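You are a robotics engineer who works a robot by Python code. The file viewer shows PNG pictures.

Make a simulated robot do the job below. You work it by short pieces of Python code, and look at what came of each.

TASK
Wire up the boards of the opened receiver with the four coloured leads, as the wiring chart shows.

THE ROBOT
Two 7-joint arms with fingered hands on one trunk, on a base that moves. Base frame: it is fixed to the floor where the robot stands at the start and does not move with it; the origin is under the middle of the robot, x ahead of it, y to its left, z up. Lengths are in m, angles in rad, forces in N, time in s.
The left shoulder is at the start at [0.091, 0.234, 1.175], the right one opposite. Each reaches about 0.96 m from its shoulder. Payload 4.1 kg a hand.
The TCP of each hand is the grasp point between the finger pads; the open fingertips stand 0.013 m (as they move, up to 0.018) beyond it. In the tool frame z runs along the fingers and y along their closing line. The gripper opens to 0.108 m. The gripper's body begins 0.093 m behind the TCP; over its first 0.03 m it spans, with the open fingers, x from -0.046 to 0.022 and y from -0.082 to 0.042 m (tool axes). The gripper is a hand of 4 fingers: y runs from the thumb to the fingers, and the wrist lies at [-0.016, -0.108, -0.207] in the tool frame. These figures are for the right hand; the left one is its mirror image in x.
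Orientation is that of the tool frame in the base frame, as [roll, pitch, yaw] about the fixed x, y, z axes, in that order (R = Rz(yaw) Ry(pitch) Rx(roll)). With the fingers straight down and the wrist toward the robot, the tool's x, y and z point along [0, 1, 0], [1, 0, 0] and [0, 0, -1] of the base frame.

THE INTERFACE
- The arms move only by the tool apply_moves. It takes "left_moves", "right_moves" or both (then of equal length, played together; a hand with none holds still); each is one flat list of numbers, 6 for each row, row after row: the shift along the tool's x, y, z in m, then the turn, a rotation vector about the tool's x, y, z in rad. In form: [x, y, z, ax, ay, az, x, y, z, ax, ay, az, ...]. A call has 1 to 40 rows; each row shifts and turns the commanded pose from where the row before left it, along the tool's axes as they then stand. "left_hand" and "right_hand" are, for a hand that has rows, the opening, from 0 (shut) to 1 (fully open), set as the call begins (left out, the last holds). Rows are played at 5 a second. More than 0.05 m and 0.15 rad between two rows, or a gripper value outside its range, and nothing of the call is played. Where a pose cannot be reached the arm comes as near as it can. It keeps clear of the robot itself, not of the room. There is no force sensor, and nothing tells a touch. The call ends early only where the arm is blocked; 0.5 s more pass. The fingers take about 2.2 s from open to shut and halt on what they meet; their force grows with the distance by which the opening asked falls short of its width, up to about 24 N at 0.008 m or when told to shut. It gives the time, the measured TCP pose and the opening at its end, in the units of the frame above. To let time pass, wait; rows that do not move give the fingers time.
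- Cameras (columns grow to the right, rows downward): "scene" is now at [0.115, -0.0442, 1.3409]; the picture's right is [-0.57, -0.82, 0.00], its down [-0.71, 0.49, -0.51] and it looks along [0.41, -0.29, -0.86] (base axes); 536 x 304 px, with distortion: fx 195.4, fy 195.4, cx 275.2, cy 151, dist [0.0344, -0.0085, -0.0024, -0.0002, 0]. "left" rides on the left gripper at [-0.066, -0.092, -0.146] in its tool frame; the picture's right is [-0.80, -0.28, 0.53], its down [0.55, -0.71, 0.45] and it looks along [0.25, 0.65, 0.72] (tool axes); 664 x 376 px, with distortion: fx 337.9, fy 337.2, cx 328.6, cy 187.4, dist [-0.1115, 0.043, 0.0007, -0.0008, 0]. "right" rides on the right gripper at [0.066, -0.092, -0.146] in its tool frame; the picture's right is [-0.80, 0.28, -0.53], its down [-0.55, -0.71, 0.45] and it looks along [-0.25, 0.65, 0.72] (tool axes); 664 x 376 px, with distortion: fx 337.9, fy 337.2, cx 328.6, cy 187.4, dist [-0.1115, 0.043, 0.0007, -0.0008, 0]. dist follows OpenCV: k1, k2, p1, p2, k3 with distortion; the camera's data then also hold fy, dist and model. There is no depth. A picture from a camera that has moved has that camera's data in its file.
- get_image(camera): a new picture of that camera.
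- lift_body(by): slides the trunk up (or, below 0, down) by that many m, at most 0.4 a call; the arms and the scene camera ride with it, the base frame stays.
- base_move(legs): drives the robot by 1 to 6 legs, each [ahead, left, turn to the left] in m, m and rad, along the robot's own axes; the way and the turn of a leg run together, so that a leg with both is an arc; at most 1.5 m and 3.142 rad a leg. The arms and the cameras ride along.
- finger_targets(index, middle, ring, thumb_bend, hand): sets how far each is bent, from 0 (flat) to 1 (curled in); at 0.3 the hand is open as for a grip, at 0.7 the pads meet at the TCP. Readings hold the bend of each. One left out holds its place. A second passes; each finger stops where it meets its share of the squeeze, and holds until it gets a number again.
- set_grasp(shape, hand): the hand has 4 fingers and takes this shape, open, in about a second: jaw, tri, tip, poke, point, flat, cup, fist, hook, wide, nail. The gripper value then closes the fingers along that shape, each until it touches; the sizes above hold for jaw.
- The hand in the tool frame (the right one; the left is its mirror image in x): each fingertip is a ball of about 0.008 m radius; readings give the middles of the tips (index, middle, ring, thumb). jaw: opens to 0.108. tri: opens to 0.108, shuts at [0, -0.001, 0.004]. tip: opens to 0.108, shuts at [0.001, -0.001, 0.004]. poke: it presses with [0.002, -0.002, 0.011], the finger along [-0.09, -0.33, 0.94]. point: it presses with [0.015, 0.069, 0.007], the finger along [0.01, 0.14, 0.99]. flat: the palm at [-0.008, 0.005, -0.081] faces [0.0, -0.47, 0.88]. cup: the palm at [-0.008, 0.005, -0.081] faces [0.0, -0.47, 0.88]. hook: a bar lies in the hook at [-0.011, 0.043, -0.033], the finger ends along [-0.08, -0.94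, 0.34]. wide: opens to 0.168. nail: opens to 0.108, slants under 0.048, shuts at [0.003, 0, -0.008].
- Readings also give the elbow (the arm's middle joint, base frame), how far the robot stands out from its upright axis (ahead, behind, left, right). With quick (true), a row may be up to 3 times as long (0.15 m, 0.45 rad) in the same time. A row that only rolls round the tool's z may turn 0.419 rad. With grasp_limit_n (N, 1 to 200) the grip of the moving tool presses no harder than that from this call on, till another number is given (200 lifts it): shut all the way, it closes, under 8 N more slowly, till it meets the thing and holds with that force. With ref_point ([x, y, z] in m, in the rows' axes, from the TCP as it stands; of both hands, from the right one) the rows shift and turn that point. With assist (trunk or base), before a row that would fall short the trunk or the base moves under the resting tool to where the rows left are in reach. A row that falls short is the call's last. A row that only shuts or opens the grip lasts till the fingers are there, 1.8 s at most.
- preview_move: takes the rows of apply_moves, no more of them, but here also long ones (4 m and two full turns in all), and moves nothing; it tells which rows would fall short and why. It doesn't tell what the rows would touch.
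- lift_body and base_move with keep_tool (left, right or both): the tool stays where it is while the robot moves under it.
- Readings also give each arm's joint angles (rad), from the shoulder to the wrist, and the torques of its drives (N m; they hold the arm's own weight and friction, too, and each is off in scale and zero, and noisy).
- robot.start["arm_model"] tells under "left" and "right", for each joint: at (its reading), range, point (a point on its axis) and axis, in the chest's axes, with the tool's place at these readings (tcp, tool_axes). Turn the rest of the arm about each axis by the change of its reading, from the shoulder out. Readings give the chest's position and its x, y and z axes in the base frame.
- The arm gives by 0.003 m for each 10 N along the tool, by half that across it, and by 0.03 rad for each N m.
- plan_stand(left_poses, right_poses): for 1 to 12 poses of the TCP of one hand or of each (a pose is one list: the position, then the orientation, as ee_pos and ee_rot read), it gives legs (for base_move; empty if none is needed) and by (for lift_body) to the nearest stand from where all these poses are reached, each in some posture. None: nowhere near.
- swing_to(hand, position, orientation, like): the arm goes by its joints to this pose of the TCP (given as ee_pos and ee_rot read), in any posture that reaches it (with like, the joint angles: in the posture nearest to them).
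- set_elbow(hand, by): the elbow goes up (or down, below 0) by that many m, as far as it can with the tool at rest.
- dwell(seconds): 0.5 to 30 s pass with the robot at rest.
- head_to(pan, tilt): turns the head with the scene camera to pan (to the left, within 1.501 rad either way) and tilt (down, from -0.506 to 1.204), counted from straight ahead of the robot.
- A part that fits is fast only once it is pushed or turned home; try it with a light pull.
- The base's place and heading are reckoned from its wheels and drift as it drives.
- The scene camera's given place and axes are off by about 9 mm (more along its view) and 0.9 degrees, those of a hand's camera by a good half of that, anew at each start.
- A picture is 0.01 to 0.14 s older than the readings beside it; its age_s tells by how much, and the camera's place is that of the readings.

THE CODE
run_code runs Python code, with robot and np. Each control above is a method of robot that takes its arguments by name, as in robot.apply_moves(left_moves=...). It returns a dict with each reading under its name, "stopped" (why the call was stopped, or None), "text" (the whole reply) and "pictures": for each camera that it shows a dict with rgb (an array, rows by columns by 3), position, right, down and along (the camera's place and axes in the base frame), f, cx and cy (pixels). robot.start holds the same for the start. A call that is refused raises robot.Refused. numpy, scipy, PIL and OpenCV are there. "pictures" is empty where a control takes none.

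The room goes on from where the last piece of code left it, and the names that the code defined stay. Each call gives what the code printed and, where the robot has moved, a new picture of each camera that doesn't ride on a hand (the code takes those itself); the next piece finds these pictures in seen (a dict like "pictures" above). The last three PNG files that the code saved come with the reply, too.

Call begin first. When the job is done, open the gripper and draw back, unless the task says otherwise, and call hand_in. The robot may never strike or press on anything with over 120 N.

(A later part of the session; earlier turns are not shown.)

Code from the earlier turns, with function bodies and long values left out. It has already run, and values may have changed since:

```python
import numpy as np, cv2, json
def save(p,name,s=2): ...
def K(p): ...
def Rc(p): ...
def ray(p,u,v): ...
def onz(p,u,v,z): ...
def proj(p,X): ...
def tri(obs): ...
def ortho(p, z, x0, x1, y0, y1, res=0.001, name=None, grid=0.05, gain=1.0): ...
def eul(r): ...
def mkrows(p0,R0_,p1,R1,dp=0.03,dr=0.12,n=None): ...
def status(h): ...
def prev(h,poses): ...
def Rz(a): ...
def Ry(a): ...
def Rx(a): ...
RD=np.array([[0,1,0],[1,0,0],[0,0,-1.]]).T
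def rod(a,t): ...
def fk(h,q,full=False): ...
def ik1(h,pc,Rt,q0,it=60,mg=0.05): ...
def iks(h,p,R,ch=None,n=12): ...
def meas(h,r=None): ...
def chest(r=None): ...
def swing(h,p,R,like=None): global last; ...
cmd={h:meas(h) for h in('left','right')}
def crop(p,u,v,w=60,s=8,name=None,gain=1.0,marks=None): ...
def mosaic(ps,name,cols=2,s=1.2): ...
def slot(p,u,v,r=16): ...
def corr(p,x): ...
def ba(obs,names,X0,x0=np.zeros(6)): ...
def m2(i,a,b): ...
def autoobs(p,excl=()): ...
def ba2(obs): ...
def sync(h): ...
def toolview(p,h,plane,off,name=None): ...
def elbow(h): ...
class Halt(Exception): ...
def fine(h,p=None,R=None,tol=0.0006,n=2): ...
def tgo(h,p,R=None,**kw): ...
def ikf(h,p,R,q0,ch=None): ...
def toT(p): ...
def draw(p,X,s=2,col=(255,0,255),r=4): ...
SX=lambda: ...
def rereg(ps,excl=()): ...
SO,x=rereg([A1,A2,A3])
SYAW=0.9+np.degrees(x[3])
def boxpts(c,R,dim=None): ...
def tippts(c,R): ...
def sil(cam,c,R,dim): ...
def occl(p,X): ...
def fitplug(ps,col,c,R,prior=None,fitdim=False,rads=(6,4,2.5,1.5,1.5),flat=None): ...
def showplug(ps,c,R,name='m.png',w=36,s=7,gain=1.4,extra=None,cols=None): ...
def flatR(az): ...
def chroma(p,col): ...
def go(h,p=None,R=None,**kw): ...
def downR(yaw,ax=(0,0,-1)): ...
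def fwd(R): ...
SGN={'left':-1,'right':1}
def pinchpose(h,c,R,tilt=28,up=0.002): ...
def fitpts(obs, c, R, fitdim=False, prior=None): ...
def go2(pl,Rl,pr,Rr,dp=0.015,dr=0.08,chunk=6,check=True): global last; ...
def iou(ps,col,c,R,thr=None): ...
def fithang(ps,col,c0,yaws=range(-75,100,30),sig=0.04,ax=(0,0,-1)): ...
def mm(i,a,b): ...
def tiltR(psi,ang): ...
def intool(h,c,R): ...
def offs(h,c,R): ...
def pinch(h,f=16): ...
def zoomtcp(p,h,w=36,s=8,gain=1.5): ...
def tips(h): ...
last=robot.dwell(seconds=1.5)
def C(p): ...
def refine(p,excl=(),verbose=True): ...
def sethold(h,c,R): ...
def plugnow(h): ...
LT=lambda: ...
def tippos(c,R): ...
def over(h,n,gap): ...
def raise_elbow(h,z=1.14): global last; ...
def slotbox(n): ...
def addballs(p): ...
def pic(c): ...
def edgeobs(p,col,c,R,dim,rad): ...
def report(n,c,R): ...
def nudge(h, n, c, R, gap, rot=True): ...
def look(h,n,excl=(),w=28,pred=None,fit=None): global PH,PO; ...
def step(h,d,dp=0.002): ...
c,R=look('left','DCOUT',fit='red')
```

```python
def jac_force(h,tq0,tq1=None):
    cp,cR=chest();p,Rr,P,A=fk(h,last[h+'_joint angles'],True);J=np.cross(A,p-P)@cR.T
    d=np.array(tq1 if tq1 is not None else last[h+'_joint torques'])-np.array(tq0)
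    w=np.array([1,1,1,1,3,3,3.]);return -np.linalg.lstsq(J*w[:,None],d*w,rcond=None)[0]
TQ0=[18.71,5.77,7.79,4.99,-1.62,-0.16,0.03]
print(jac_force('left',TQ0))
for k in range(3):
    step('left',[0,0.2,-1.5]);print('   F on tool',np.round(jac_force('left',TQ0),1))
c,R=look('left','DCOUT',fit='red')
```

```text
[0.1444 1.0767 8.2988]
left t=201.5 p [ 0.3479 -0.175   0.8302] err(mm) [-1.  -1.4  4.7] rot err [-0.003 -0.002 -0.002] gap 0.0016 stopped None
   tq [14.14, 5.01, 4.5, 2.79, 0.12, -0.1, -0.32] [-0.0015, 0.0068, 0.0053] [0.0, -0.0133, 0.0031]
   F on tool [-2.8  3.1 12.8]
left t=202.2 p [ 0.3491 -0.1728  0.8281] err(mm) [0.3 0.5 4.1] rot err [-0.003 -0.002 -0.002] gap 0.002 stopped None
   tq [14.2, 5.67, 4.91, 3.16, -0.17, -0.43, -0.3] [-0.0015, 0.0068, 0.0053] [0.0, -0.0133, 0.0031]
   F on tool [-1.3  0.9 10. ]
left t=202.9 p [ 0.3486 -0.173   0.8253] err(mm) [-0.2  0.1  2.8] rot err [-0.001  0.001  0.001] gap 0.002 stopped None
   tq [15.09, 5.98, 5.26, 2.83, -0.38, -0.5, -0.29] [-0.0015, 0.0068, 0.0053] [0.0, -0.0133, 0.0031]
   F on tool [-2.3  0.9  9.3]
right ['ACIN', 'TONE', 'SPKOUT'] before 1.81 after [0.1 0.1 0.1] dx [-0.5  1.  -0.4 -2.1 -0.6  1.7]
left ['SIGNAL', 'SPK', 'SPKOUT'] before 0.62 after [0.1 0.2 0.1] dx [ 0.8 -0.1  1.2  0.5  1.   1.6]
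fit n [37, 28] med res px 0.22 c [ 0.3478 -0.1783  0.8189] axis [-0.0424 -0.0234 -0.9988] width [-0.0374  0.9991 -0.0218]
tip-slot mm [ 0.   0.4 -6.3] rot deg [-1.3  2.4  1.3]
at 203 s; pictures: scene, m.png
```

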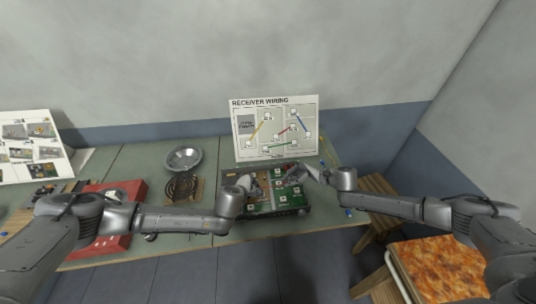

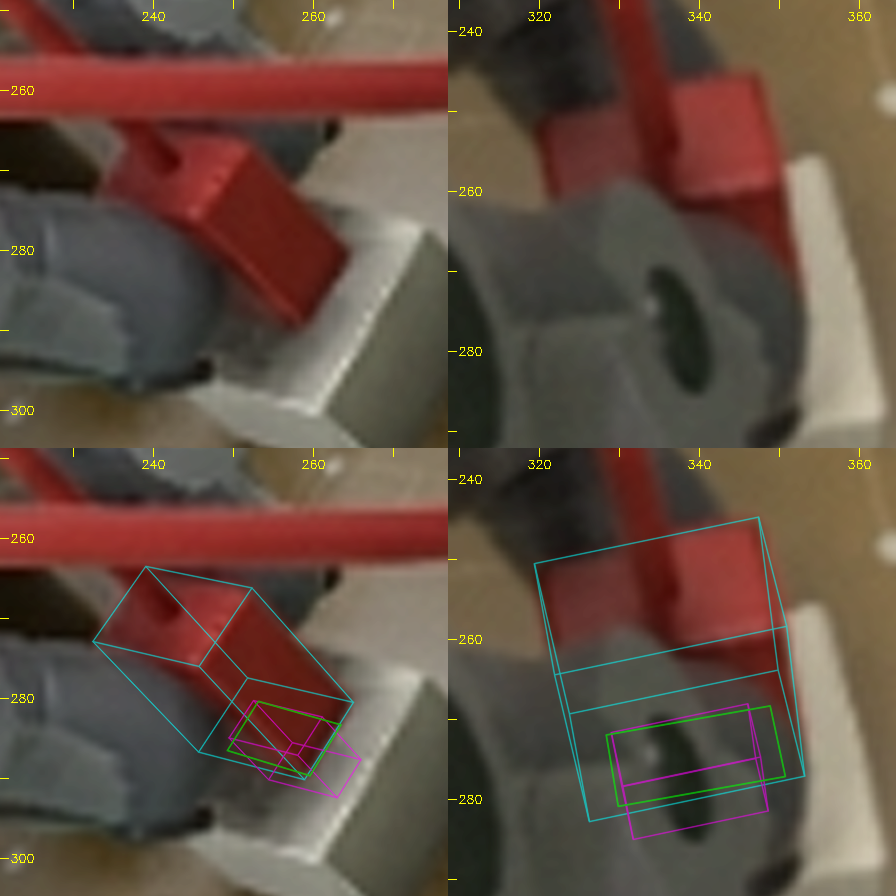

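```python
for k in range(5):
    step('left',[0,0,-1.5]);F=jac_force('left',TQ0);print('   F on tool',np.round(F,1))
    if F[2]>19:break
c,R=look('left','DCOUT',fit='red')
```

```text
left t=203.6 p [ 0.3487 -0.1737  0.824 ] err(mm) [-0.1 -0.5  3. ] rot err [-0.001  0.001 -0.001] gap 0.0021 stopped None
   tq [14.48, 6.76, 5.13, 3.51, -0.26, -0.58, -0.37] [-0.0015, 0.0068, 0.0053] [0.0, -0.0133, 0.0031]
   F on tool [ 0.5 -1.5  7.3]
left t=204.3 p [ 0.349  -0.1737  0.8238] err(mm) [ 0.2 -0.6  4.3] rot err [-0.003  0.001 -0.003] gap 0.0021 stopped None
   tq [14.94, 7.21, 4.24, 2.25, 0.15, -0.85, -0.39] [-0.0015, 0.0068, 0.0053] [0.0, -0.0133, 0.0031]
   F on tool [-2.4 -0.7 10.8]
left t=205.0 p [ 0.3488 -0.1739  0.8236] err(mm) [ 0.  -0.8  5.6] rot err [-0.002 -0.003 -0.002] gap 0.0021 stopped None
   tq [13.86, 6.24, 3.56, 2.29, 0.46, -0.48, -0.36] [-0.0015, 0.0068, 0.0053] [0.0, -0.0133, 0.0031]
   F on tool [-2.5  1.2 13.5]
left t=205.7 p [ 0.3491 -0.1742  0.8236] err(mm) [ 0.2 -1.1  7.1] rot err [-0.002 -0.005 -0.002] gap 0.0025 stopped None
   tq [13.31, 6.83, 2.53, 2.1, 0.69, -0.37, -0.37] [-0.0015, 0.0068, 0.0053] [0.0, -0.0133, 0.0031]
   F on tool [-1.6  0.5 14.3]
left t=206.4 p [ 0.3489 -0.1743  0.8234] err(mm) [ 0.1 -1.1  8.4] rot err [-0.004 -0.004  0.001] gap 0.002 stopped None
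   tq [11.49, 6.43, 2.15, 1.98, 0.96, -0.51, -0.5] [-0.0015, 0.0068, 0.0053] [0.0, -0.0133, 0.0031]
   F on tool [-1.1  0.4 16.3]
right ['ACOUT', 'ACIN', 'TONE', 'SPKOUT'] before 1.76 after [0.7 0.3 0.2 0.1] dx [-0.3  0.9 -0.4 -2.4 -1.3  1.4]
left ['SIGNAL', 'SPK', 'SPKOUT'] before 1.24 after [0.1 0.1 0. ] dx [ 0.1 -0.2  2.3  1.2  1.6  2.6]
fit n [36, 21] med res px 0.19 c [ 0.3474 -0.179   0.818 ] axis [-0.0219  0.0241 -0.9995] width [-0.0237  0.9994  0.0247]
tip-slot mm [ 0.   0.5 -7.2] rot deg [1.4 1.2 0.6]
at 206 s; pictures: scene, m.png
```

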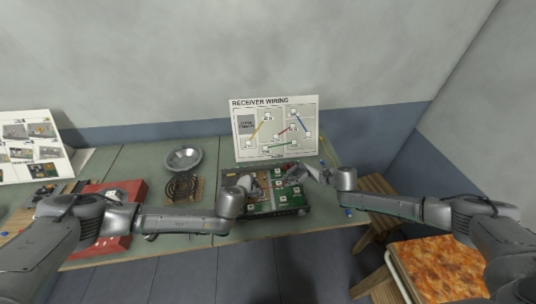

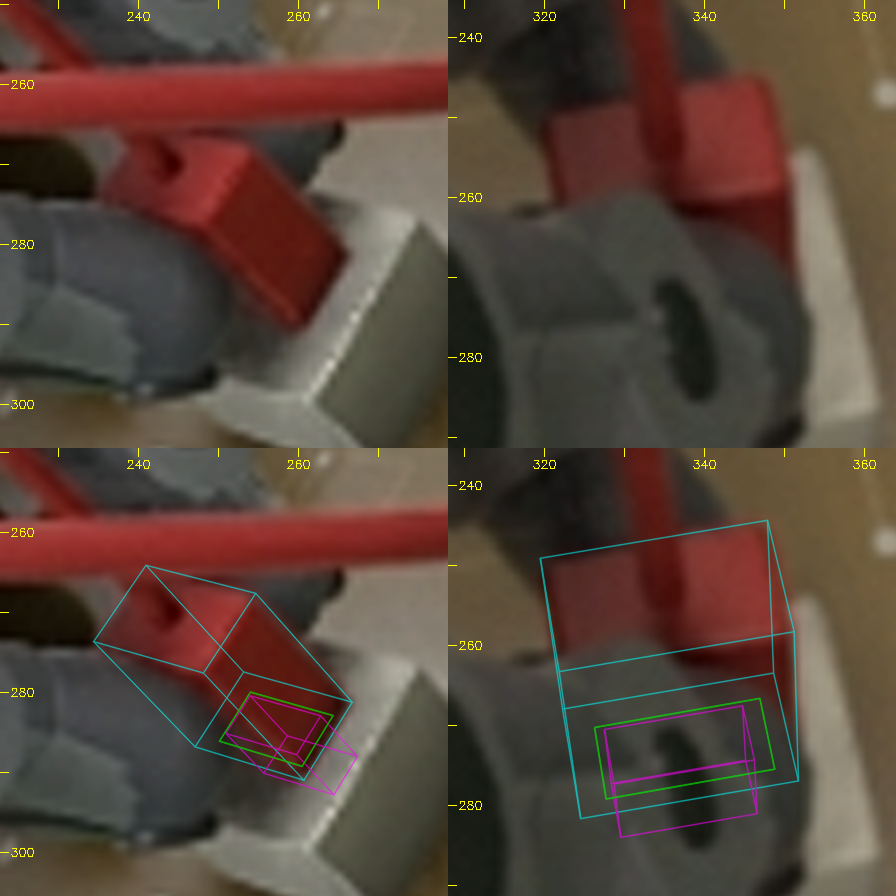

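```python
def pulltest(h,tq0,up=2.5):
    z0=meas(h)[0][2];e=(z0-cmd[h][0][2])*1000
    step(h,[0,0,e-0.5],dp=0.004);print('   F',np.round(jac_force(h,tq0),1))
    step(h,[0,0,up+0.5]);print('   F',np.round(jac_force(h,tq0),1),'rise mm %.1f'%((meas(h)[0][2]-z0)*1000))
    step(h,[0,0,-up-8],dp=0.004);print('   F',np.round(jac_force(h,tq0),1),'rise mm %.1f'%((meas(h)[0][2]-z0)*1000))
    step(h,[0,0,7],dp=0.004)
pulltest('left',TQ0)
go('left',grip=0.25);go('left',grip=0.25,quiet=True);tips('left')
PO=pic('right');PH=pic('left');refine(PO,['DCOUT']);refine(PH,['DCOUT'])
def seated(n): return SO[n]+[0,0,0.0098],downR(SYAW)
showplug([PO,PH],*seated('DCOUT'),w=36,s=7)
```

```text
left t=207.3 p [ 0.3504 -0.1734  0.8244] err(mm) [ 1.6 -0.2  1.5] rot err [-0.001  0.001 -0.004] gap 0.0016 stopped None
   tq [17.83, 4.56, 6.08, 3.63, -0.93, -0.36, -0.19] [-0.0015, 0.0068, 0.0053] [0.0, -0.0133, 0.0031]
   F [-3.6  3.   7. ]
left t=208.2 p [ 0.349  -0.174   0.8254] err(mm) [ 0.2 -0.8 -0.5] rot err [ 0.002 -0.    -0.003] gap 0.0007 stopped None
   tq [19.52, 5.03, 8.54, 5.79, -1.62, -0.19, 0.03] [-0.0015, 0.0068, 0.0053] [-0.0003, -0.0136, 0.0043]
   F [ 0.   0.5 -1.1] rise mm 2.0
left t=209.3 p [ 0.3486 -0.1737  0.8234] err(mm) [-0.2 -0.6  8. ] rot err [-0.002 -0.003 -0.002] gap 0.0015 stopped None
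   tq [13.82, 6.82, 3.12, 1.33, 0.58, -0.65, -0.39] [-0.0031, 0.0063, 0.0048] [-0.0004, -0.0131, 0.0028]
   F [-4.   1.3 15.2] rise mm 0.0
left t=210.2 p [ 0.3492 -0.174   0.8251] err(mm) [ 0.4 -0.9  2.7] rot err [-0.001  0.    -0.   ] gap 0.001 stopped None
   tq [18.45, 4.33, 8.04, 4.75, -1.58, -0.29, 0.01] [-0.0031, 0.0063, 0.0048] [-0.0004, -0.0131, 0.0028]
left t=211.9 p [ 0.349  -0.1737  0.8243] err(mm) [ 0.2 -0.5  1.9] rot err [0.002 0.002 0.001] gap 0.0284 stopped None
left tips [-0.0001  0.0209  0.0037] [ 0.0006 -0.0221  0.0026] dist 0.0430 gap 0.0282
right ['ACIN', 'TONE', 'SPKOUT'] before 1.50 after [0.1 0.  0.1] dx [ 0.1  1.   0.3 -2.1  2.5  1. ]
left ['SIGNAL', 'SPK', 'SPKOUT'] before 1.21 after [0.1 0.1 0. ] dx [ 0.2 -0.3  2.1  0.7  1.1  1.4]
at 212 s; pictures: scene, m.png
```

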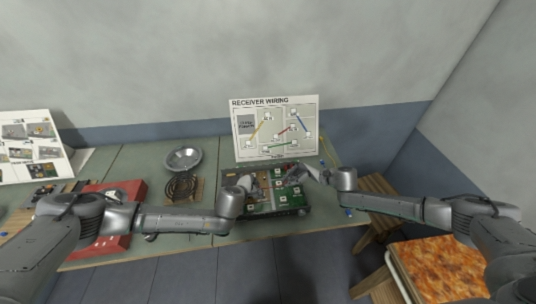

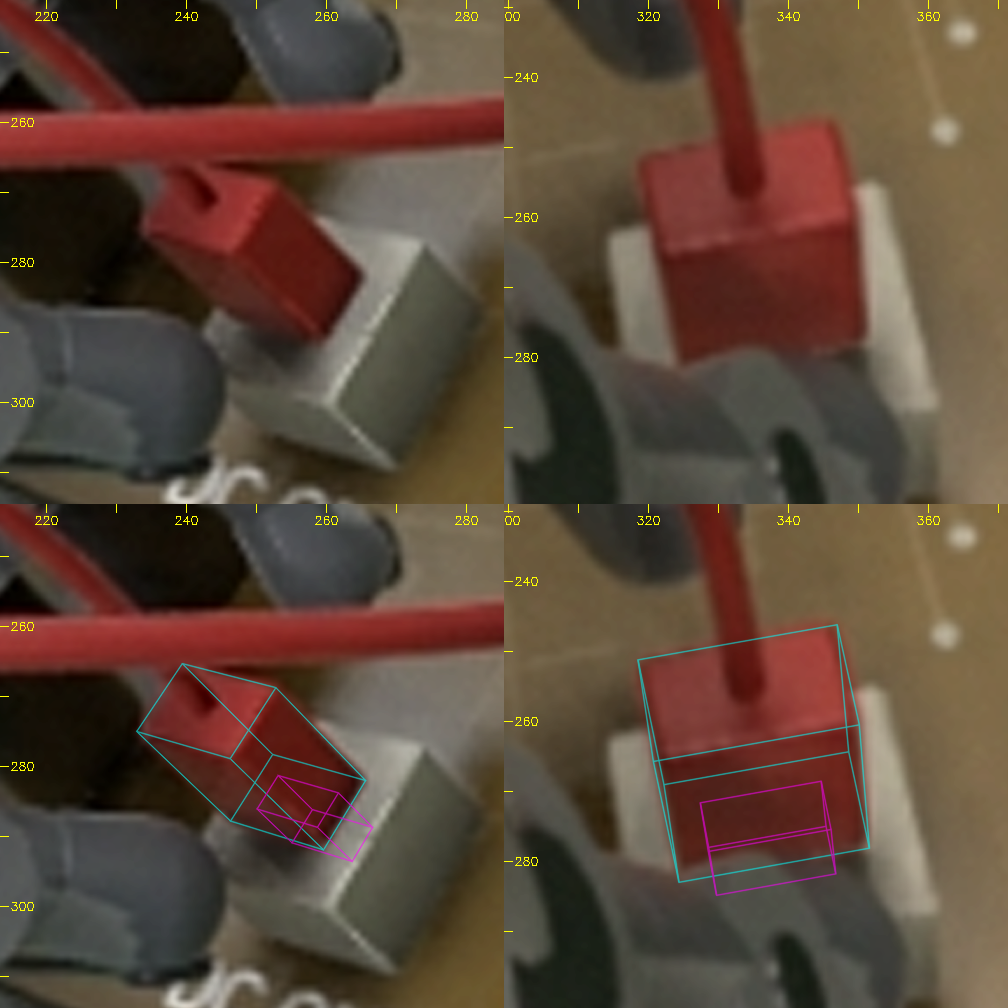

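```python
sync('left');P,Rh=cmd['left']
go('left',P+[0,0.025,0.02],Rh,dp=0.008);go('left',P+[0,0.05,0.05],Rh,dp=0.012)
sync('right');tgo('right',[0.385,-0.262,0.865],Rx(12)@RD,dp=0.01,dr=0.06);print(elbow('right'),last['right_joint angles'])
tgo('left',[0.365,-0.135,0.875],Rz(-10)@Rx(-50)@RD);print(elbow('left'),last['left_joint angles'])
PO=pic('left');PH=pic('right');refine(PO,['DCOUT']);refine(PH,['DCOUT'])
mosaic([PO,PH],'m2.png');mosaic([zoomtcp(PO,'right',30),zoomtcp(PH,'right',30)],'m.png',2,1);tips('right')
```

```text
left t=213.6 p [ 0.3482 -0.148   0.8435] err(mm) [-0.8  0.6 -0.8] rot err [ 0.    -0.003 -0.   ] gap 0.0282 stopped None
left t=214.7 p [ 0.3483 -0.1224  0.8743] err(mm) [-0.7  1.2 -0. ] rot err [-0.001 -0.004 -0.   ] gap 0.0282 stopped None
right t=218.7 p [ 0.3859 -0.2599  0.8631] err(mm) [ 0.9  2.1 -1.9] rot err [-0.001 -0.004 -0.001] gap 0.0027 stopped None
[ 0.1867 -0.5836  1.2637] [1.257, 0.791, -2.0, 1.829, 0.182, -0.817, 2.248]
left t=220.2 p [ 0.3656 -0.1335  0.8742] err(mm) [ 0.6  1.5 -0.8] rot err [ 0.001  0.003 -0.005] gap 0.0282 stopped None
[0.0849 0.2949 1.1216] [0.737, 0.785, -1.415, 1.569, -0.183, -0.084, 2.307]
left ['DCIN', 'SPK', 'SPKOUT'] before 0.90 after [0.  0.3 0.2] dx [ 0.   0.4  1.6 -1.2 -1.2  1.5]
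right ['ACIN'] before 2.21 after [0.1] dx [ 0.9  0.4  0.3 -1.5  4.2 -0.2]
right tips [0.0006 0.0104 0.005 ] [ 0.0015 -0.0104  0.0029] dist 0.0209 gap 0.0027
at 220 s; pictures: scene, m2.png, m.png
```

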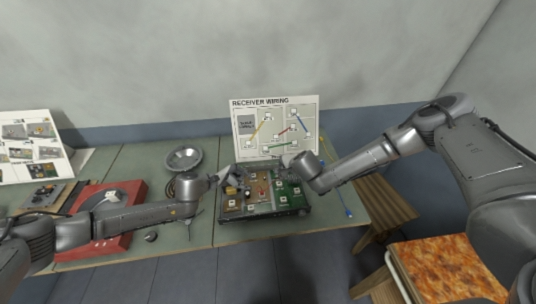

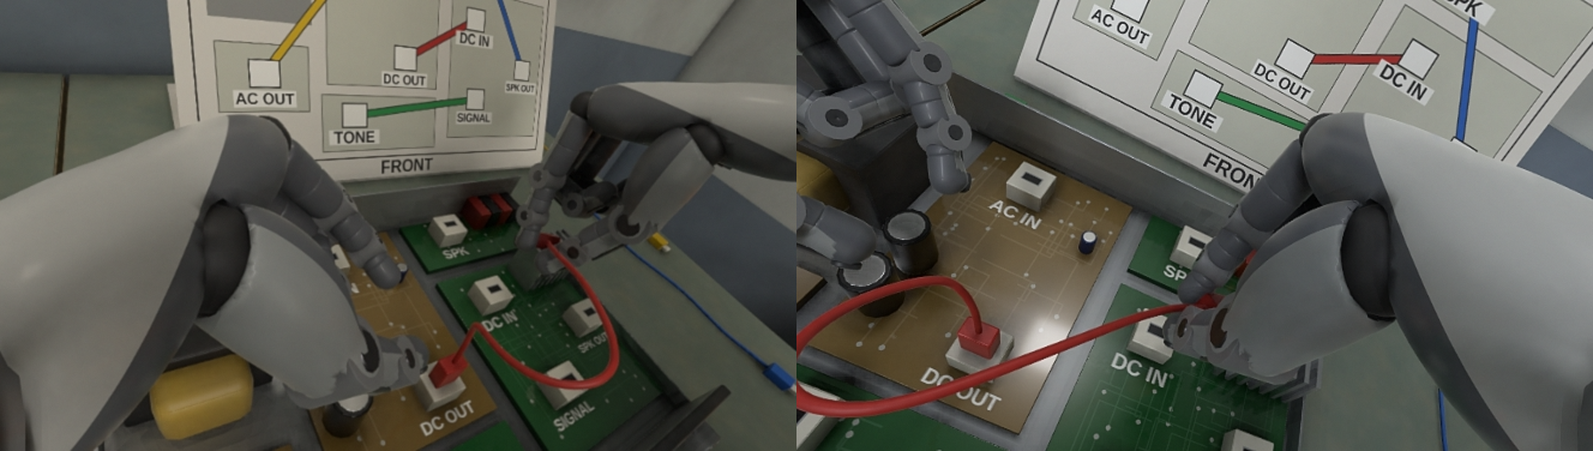

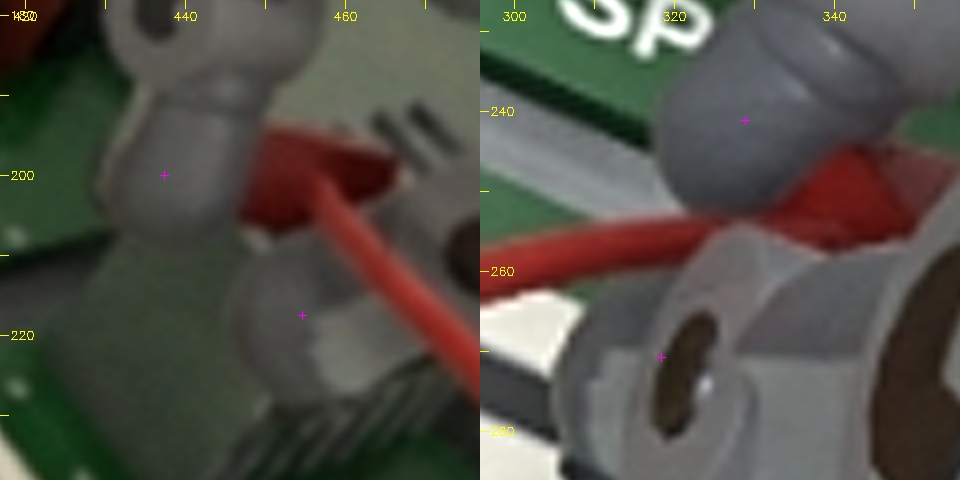

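```python
go('right',grip=0.0,grasp_limit_n=8,quiet=True);last=robot.dwell(seconds=0.8);tips('right')
PO=pic('left');PH=pic('right')
mosaic([PO,PH],'m2.png');mosaic([zoomtcp(PO,'right',34,7),zoomtcp(PH,'right',34,7)],'m.png',2,1)
```

```text
right tips [0.0016 0.0039 0.0049] [ 0.001 -0.005  0.003] dist 0.0091 gap 0.0
at 222 s; pictures: scene, m2.png, m.png
```

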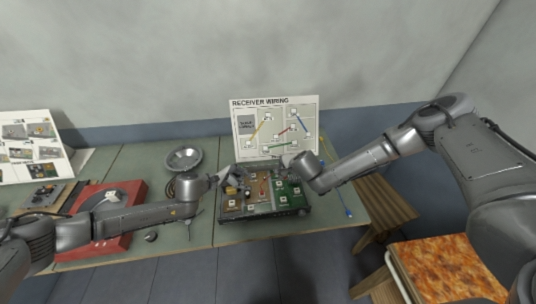

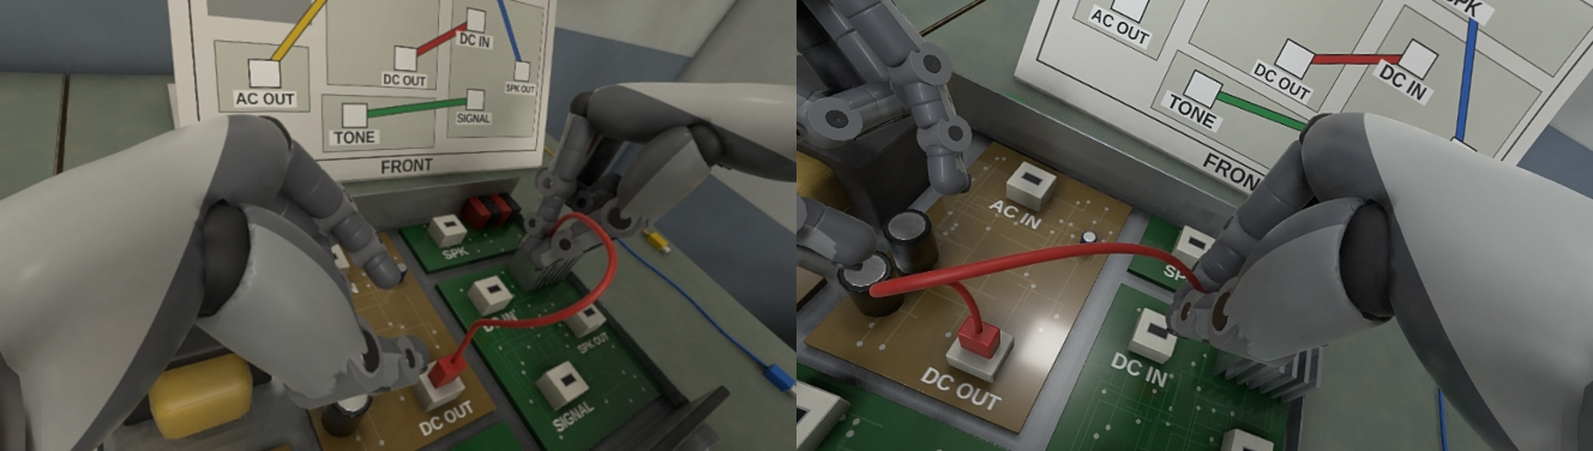

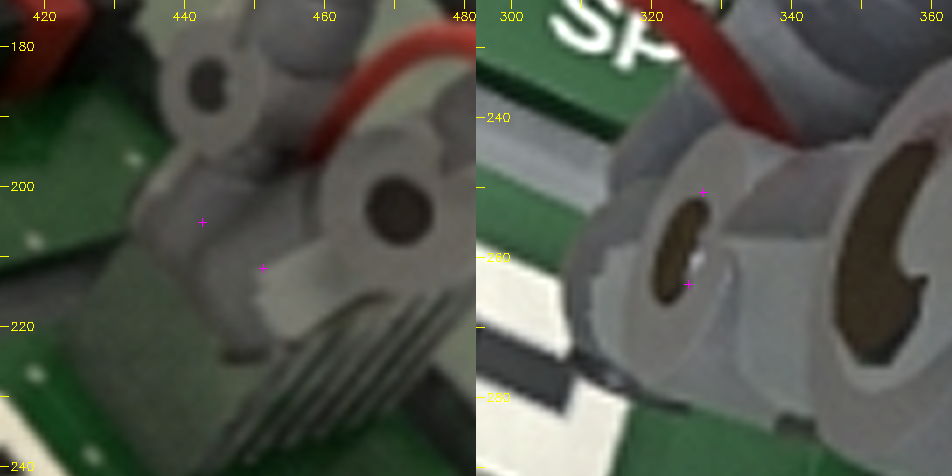

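```python
tgo('right',[0.36,-0.31,0.92],Rx(15)@RD,dp=0.01)
tgo('right',[0.355,-0.335,0.94],Rx(20)@RD,dp=0.01)
tgo('left',[0.345,-0.13,0.95],Rx(-28)@RD)
last=robot.dwell(seconds=1)
PO=pic('left');PH=pic('right');mosaic([PO,PH],'m2.png')
def cablemask(p,col): 
    ch=chroma(p,col);return ch>{'red':55,'blue':45,'green':35,'yellow':60}[col]
def carve(ps,col,lo,hi,res=0.002):
    g=np.stack(np.meshgrid(*[np.arange(a,b,res) for a,b in zip(lo,hi)],indexing='ij'),-1).reshape(-1,3);ok=np.ones(len(g),bool)
    for p in ps:
        m=cv2.erode(cablemask(p,col).astype('uint8'),np.ones((2,2),'uint8'));cam=C(p)
        idx=np.where(ok)[0];Xc=(g[idx]-cam['position'])@Rc(cam);x=Xc[:,0]/Xc[:,2];y=Xc[:,1]/Xc[:,2];r2=x*x+y*y;f=1+cam['dist'][0]*r2+cam['dist'][1]*r2*r2
        u=np.round(x*f*cam['f']+cam['cx']).astype(int);v=np.round(y*f*cam['fy']+cam['cy']).astype(int)
        inb=(Xc[:,2]>0.02)&(u>=0)&(u<m.shape[1])&(v>=0)&(v<m.shape[0]);k=np.zeros(len(idx),bool);k[inb]=m[v[inb],u[inb]]>0;ok[idx]=k
    return g[ok]
X=carve([PO,PH],'red',(0.26,-0.36,0.83),(0.44,-0.12,1.02))
for v in np.arange(-0.15,-0.34,-0.01):
    q=X[np.abs(X[:,1]-v)<0.003]
    if len(q):print('%.2f'%v,len(q),q.min(0),q.max(0))
```

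```text
right t=224.3 p [ 0.3596 -0.3104  0.9197] err(mm) [-0.4 -0.4 -0.3] rot err [-0.004 -0.003 -0.002] gap 0.0 stopped None
right t=225.6 p [ 0.3526 -0.3339  0.9407] err(mm) [-2.4  1.1  0.7] rot err [-0.003 -0.004 -0.005] gap 0.0 stopped None
left t=226.9 p [ 0.345  -0.1301  0.9504] err(mm) [-0.  -0.1  0.4] rot err [-0.001 -0.004  0.001] gap 0.0282 stopped None
-0.18 147 [ 0.338 -0.182  0.83 ] [ 0.352 -0.178  0.878]
-0.19 34 [ 0.338 -0.192  0.87 ] [ 0.35  -0.188  0.896]
-0.20 24 [ 0.332 -0.202  0.894] [ 0.338 -0.198  0.91 ]
-0.21 23 [ 0.326 -0.212  0.908] [ 0.334 -0.208  0.928]
-0.22 17 [ 0.328 -0.222  0.918] [ 0.332 -0.218  0.93 ]
-0.23 16 [ 0.33  -0.232  0.926] [ 0.334 -0.228  0.936]
-0.24 15 [ 0.334 -0.242  0.93 ] [ 0.338 -0.238  0.938]
-0.25 16 [ 0.336 -0.252  0.934] [ 0.342 -0.248  0.942]
-0.26 17 [ 0.34  -0.262  0.934] [ 0.344 -0.258  0.948]
-0.27 19 [ 0.304 -0.272  0.938] [ 0.346 -0.268  1.   ]
-0.28 17 [ 0.342 -0.282  0.942] [ 0.348 -0.278  0.956]
-0.29 20 [ 0.342 -0.292  0.944] [ 0.35  -0.288  0.96 ]
-0.30 66 [ 0.342 -0.302  0.836] [ 0.438 -0.298  0.964]
-0.31 35 [ 0.342 -0.312  0.84 ] [ 0.438 -0.308  0.966]
-0.32 33 [ 0.346 -0.322  0.938] [ 0.358 -0.318  0.96 ]
at 228 s; pictures: scene, m2.png
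```

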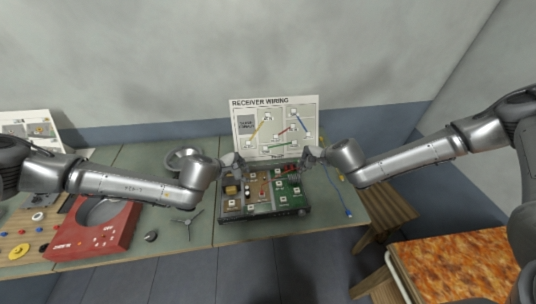

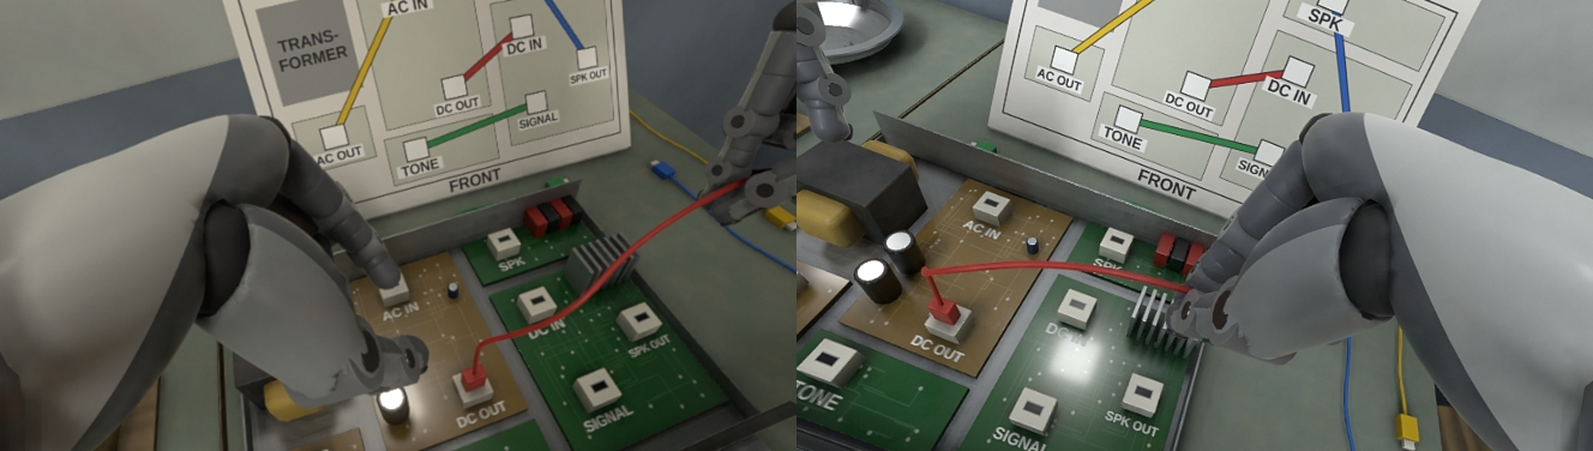

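```python
Rl=Rx(-28)@RD;pc=np.array([0.338,-0.245,0.936])
tgo('left',pc-0.035*Rl[:,2],Rl,grip=0.3,dp=0.02);go('left',pc+0.010*Rl[:,2],Rl,dp=0.012)
K1=pic('right')
go('left',grip=0.0,grasp_limit_n=8,quiet=True);last=robot.dwell(seconds=1.0);tips('left')
K2=pic('right');K3=pic('left');mosaic([K1,K2,K3],'m.png')
```

```text
left t=229.7 p [ 0.3383 -0.2281  0.9619] err(mm) [ 0.3  0.5 -5. ] rot err [-0.001 -0.004 -0.003] gap 0.0337 stopped None
left t=231.2 p [ 0.3374 -0.2503  0.9255] err(mm) [-0.6 -0.6 -1.7] rot err [-0.001 -0.004 -0.002] gap 0.0337 stopped None
left tips [-0.0023  0.0027  0.0041] [-0.0009 -0.0082  0.0029] dist 0.0111 gap 0.0
at 234 s; pictures: scene, m.png
```

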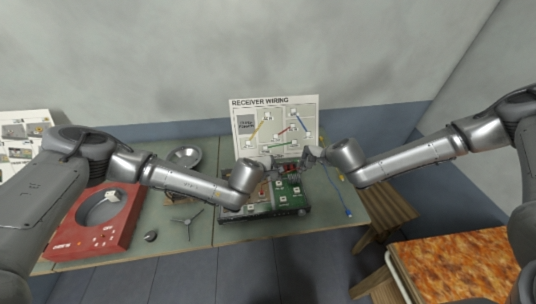

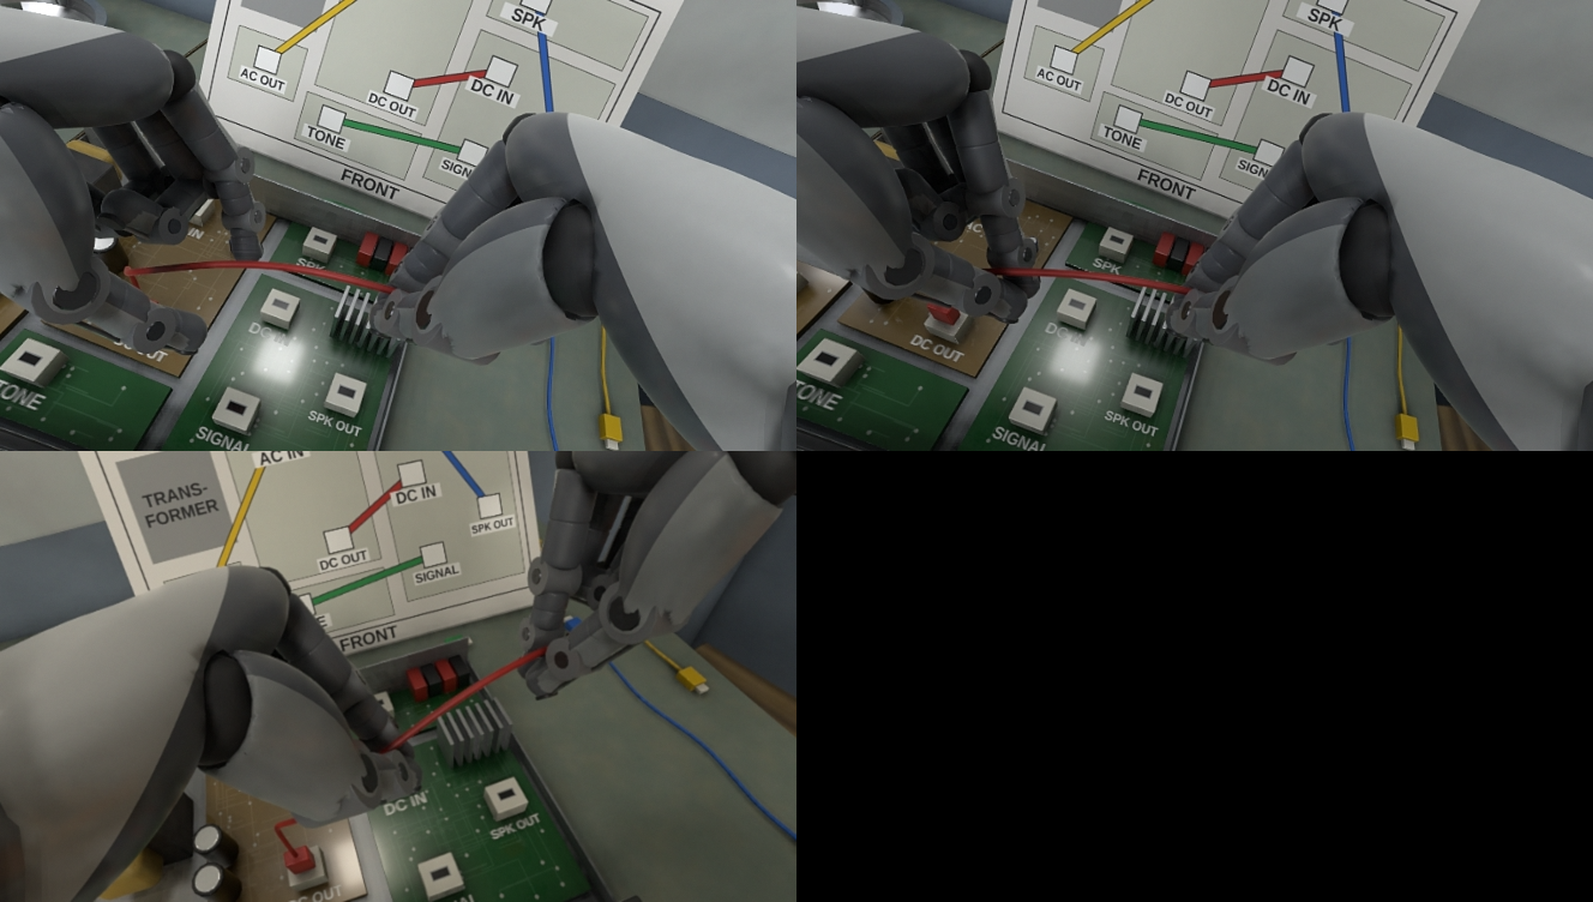

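```python
sync('left');sync('right')
go('left',[0.343,-0.235,0.94],Rl,dp=0.01)
go('right',[0.355,-0.325,0.915],Rx(25)@RD,dp=0.01)
go('right',grip=0.4,quiet=True);go('right',grip=0.4,quiet=True)
go('right',[0.355,-0.345,0.96],Rx(28)@RD,dp=0.012);go('right',[0.35,-0.385,0.95],Rx(30)@RD,dp=0.012)
last=robot.dwell(seconds=2)
K2=pic('right');K3=pic('left');mosaic([K3,K2],'m.png')
```

```text
left t=235.3 p [ 0.3434 -0.2354  0.941 ] err(mm) [ 0.4 -0.4  1. ] rot err [0.002 0.003 0.003] gap 0.0 stopped None
right t=236.6 p [ 0.3574 -0.3244  0.9131] err(mm) [ 2.4  0.6 -1.9] rot err [-0.001 -0.001 -0.001] gap 0.0 stopped None
right t=240.5 p [ 0.3564 -0.3445  0.9574] err(mm) [ 1.4  0.5 -2.6] rot err [ 0.003 -0.004  0.005] gap 0.0423 stopped None
right t=241.9 p [ 0.3524 -0.3862  0.9482] err(mm) [ 2.4 -1.2 -1.8] rot err [-0.003 -0.004 -0.003] gap 0.0423 stopped None
at 244 s; pictures: scene, m.png
```

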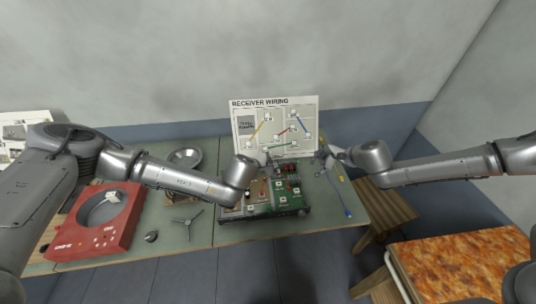

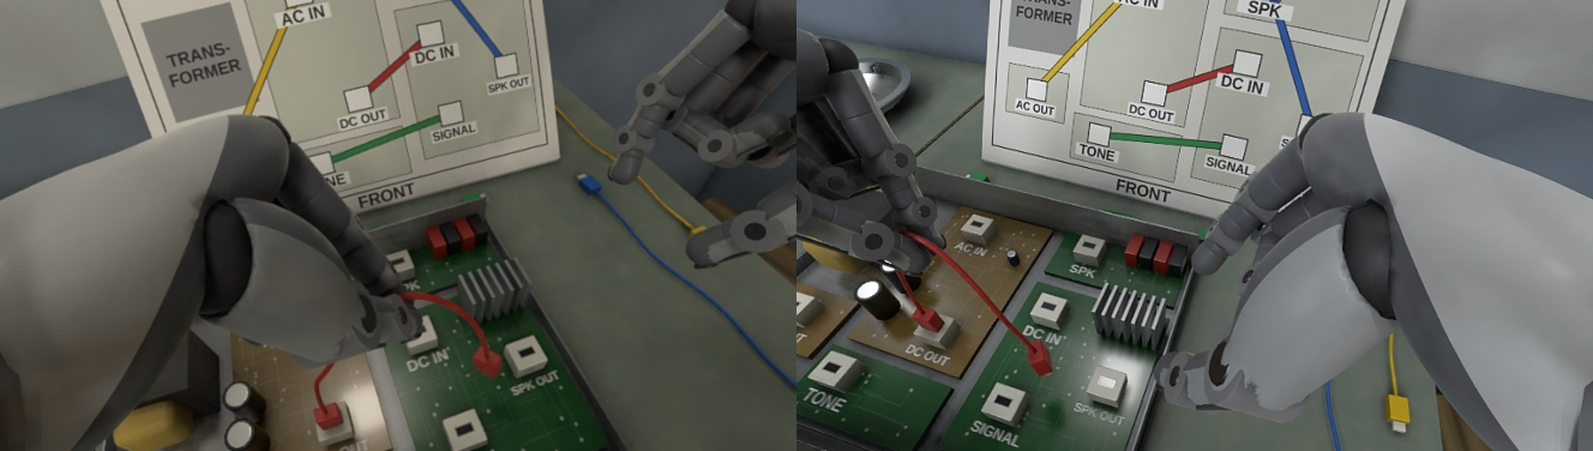

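```python
c0,e=tri([(C(K3),*mm(0,487,362)),(C(K2),*mm(1,1040,360))]);print(c0,e)
sync('right');tgo('right',c0+[0,-0.06,0.03],Rx(30)@RD,dp=0.015);last=robot.dwell(seconds=1)
K4=pic('right');K5=pic('left')
c,R=fithang([K2,K4,K5],'red',c0,sig=0.25,ax=(0,-0.2,-1));showplug([K2,K4,K5],c,R,w=26,s=8)
```

```text
[ 0.3391 -0.2897  0.8456] [0.0003, 0.0003]
right t=245.6 p [ 0.3395 -0.349   0.878 ] err(mm) [0.4 0.7 2.4] rot err [0.    0.001 0.012] gap 0.0423 stopped None
iou 0.780 [ 0.3389 -0.2887  0.8478] axis [-0.0142 -0.1329 -0.991 ] yaw -53.1
iou 0.780 [ 0.3389 -0.2887  0.8478] axis [-0.0142 -0.1329 -0.991 ] yaw -53.1
iou 0.749 [ 0.3381 -0.2884  0.8484] axis [-0.1384 -0.049  -0.9892] yaw -39.6
iou 0.654 [ 0.3401 -0.2893  0.8443] axis [-0.2716 -0.5045 -0.8196] yaw 61.7
at 247 s; pictures: scene, m.png
```

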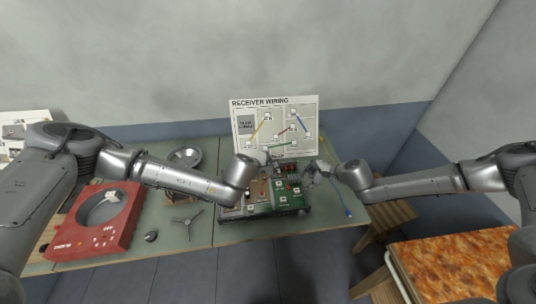

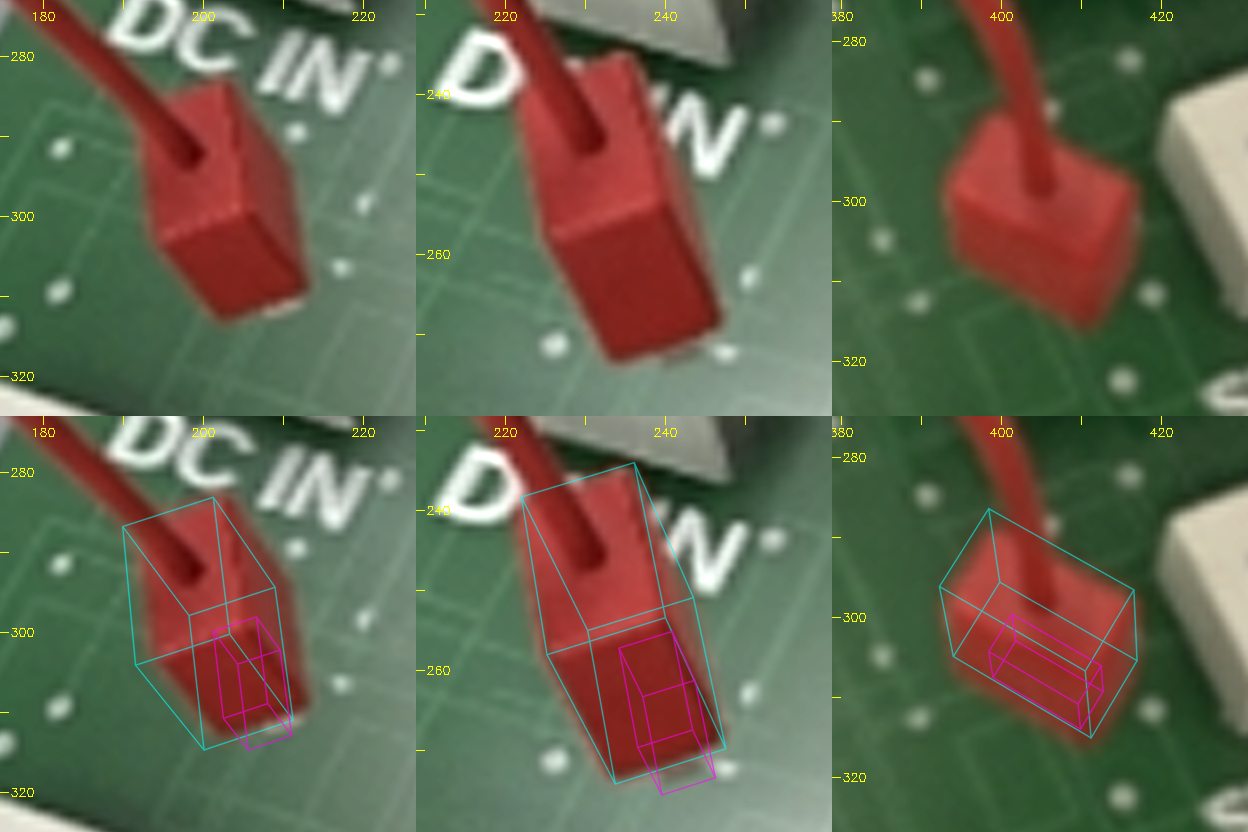

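```python
go('right',[0.36,-0.36,0.91],Rx(30)@RD,dp=0.015)
sync('left');tgo('left',[0.375,-0.212,0.962],Rz(12)@Rx(-42)@RD,dp=0.006,dr=0.04);print(elbow('left'))
last=robot.dwell(seconds=2)
K4=pic('right');K5=pic('left');mosaic([K5,K4],'m2.png')
def findplug(ps,col,lo,hi):
    X=[]
    g=[dict(p,rgb=p['rgb']) for p in ps]
    global cablemask
    old=cablemask
    cablemask=lambda p,col:cv2.morphologyEx(old(p,col).astype('uint8'),cv2.MORPH_OPEN,np.ones((9,9),'uint8'))>0
    try:X=carve(ps,col,lo,hi)
    finally:cablemask=old
    print('carve',len(X),X.min(0),X.max(0));return np.median(X,0)
c0=findplug([K4,K5],'red',(0.32,-0.32,0.845),(0.44,-0.22,0.93))
c,R=fithang([K4,K5],'red',c0,sig=0.25,ax=(0,-0.2,-1));showplug([K4,K5],c,R,w=26,s=8)
```

```text
right t=247.9 p [ 0.3598 -0.3596  0.9132] err(mm) [-0.2  0.4  3.2] rot err [0.002 0.001 0.008] gap 0.0423 stopped None
left t=250.7 p [ 0.3742 -0.2127  0.9611] err(mm) [-0.8 -0.7 -0.9] rot err [ 0.001  0.002 -0.004] gap 0.0 stopped None
[0.1729 0.2337 1.1964]
carve 509 [ 0.372 -0.314  0.845] [ 0.438 -0.264  0.901]
iou 0.801 [ 0.3807 -0.2724  0.8807] axis [-0.0133 -0.2513 -0.9678] yaw -47.2
iou 0.796 [ 0.3808 -0.2724  0.8805] axis [-0.0196 -0.2593 -0.9656] yaw -47.2
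iou 0.774 [ 0.3805 -0.2723  0.881 ] axis [-0.029  -0.0172 -0.9994] yaw -29.4
iou 0.749 [ 0.3812 -0.2728  0.8805] axis [-0.0964 -0.1416 -0.9852] yaw -55.8
at 253 s; pictures: scene, m2.png, m.png
```

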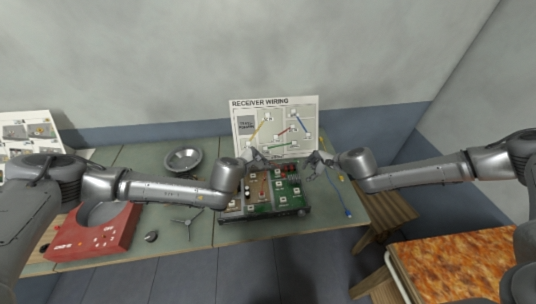

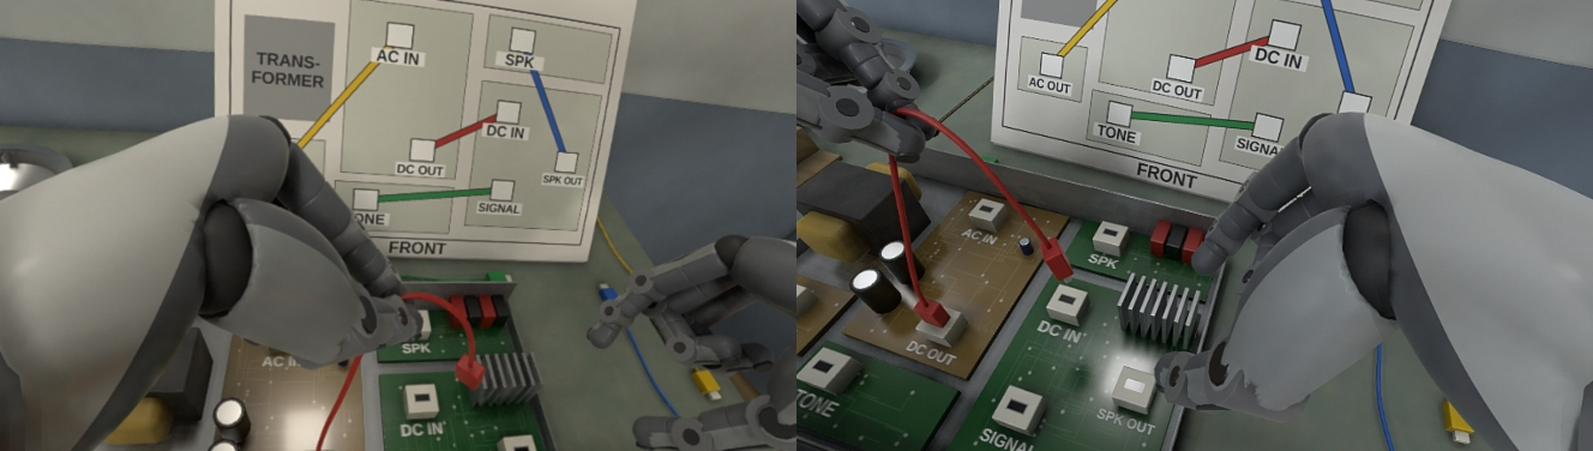

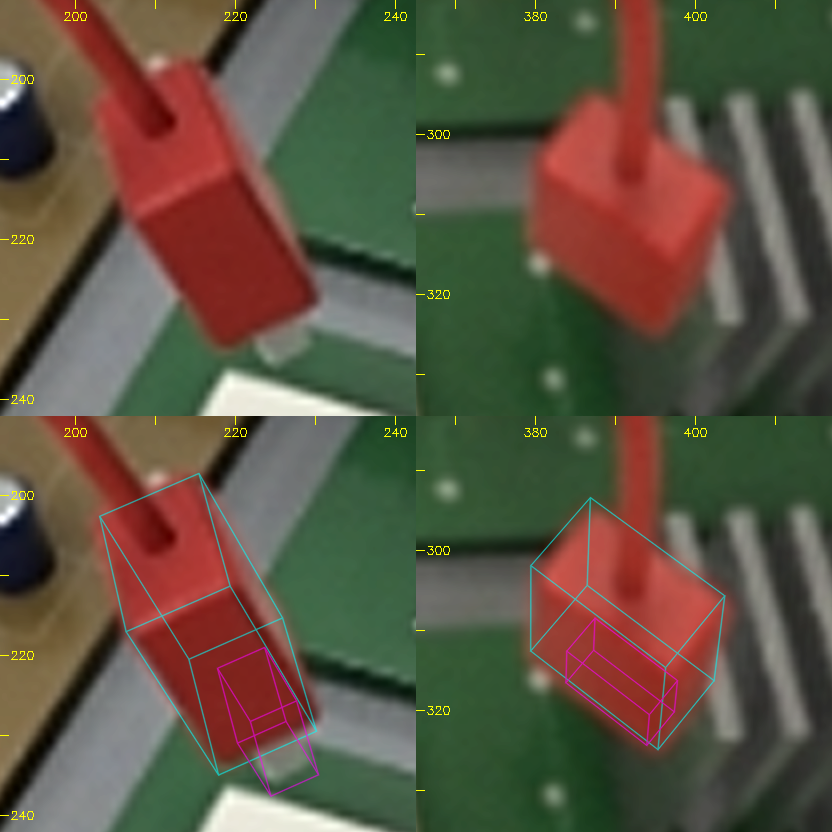

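```python
HS=np.array([[0,.02,.003,.009],[0,-.02,.003,.009],[.004,.032,-.025,.011],[.01,.033,-.05,.012],[.012,.03,-.08,.013],[-.01,.03,-.033,.011],[-.028,.028,-.038,.011],[-.01,.005,-.035,.011],[-.028,.003,-.04,.011],[-.035,.025,-.08,.014],[0,-.035,-.018,.011],[-.005,-.045,-.045,.014],[-.008,-.045,-.075,.022],[-.012,.005,-.10,.034],[-.012,-.03,-.12,.038],[-.016,-.06,-.15,.042],[-.016,-.108,-.207,.055],[.066,-.092,-.146,.025],[.035,-.09,-.165,.02]])
def spheres(h,P,R): return P+(HS[:,:3]*[SGN[h],1,1])@R.T,HS[:,3]
def clear(L,R_):
    a,ra=spheres('left',*L);b,rb=spheres('right',*R_);d=np.linalg.norm(a[:,None]-b[None],axis=2)-ra[:,None]-rb[None];i=np.unravel_index(d.argmin(),d.shape);return round(float(d.min()),3),tuple(int(k) for k in i)
def pframe(R,yaw,keep=0.5):
    # pinch frame: closing line at this yaw, partly following the plug's lean; axis = plug axis projected
    y=Rz(yaw)@[1,0,0];a=R[:,2];y=y-keep*a*(y@a);y/=np.linalg.norm(y);z=a-y*(a@y);z/=np.linalg.norm(z);return np.stack([np.cross(y,z),y,z],1)
for yaw in(-47,-40,-32,-25):
    p,Rt=pinchpose('right',c,pframe(R,yaw),tilt=30);print(yaw,clear(meas('left'),(p,Rt)),ikf('right',p,Rt,last['right_joint angles']))
```

```text
-47 (-0.014, (12, 17)) (0.0003, 0.35, array([ 0.7 ,  0.57, -1.28,  1.84,  0.04, -1.66,  2.29]), array([ 0.1 , -0.55,  1.08]))
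-40 (-0.007, (12, 17)) (0.0002, 0.45, array([ 0.73,  0.63, -1.33,  1.87,  0.08, -1.56,  2.24]), array([ 0.11, -0.57,  1.09]))
-32 (0.002, (12, 17)) (0.0002, 0.57, array([ 0.77,  0.69, -1.37,  1.9 ,  0.12, -1.44,  2.17]), array([ 0.11, -0.59,  1.11]))
-25 (0.011, (12, 17)) (0.0002, 0.6, array([ 0.8 ,  0.74, -1.41,  1.91,  0.15, -1.32,  2.11]), array([ 0.12, -0.6 ,  1.13]))
at 253 s; pictures: none, as the robot has not moved
```

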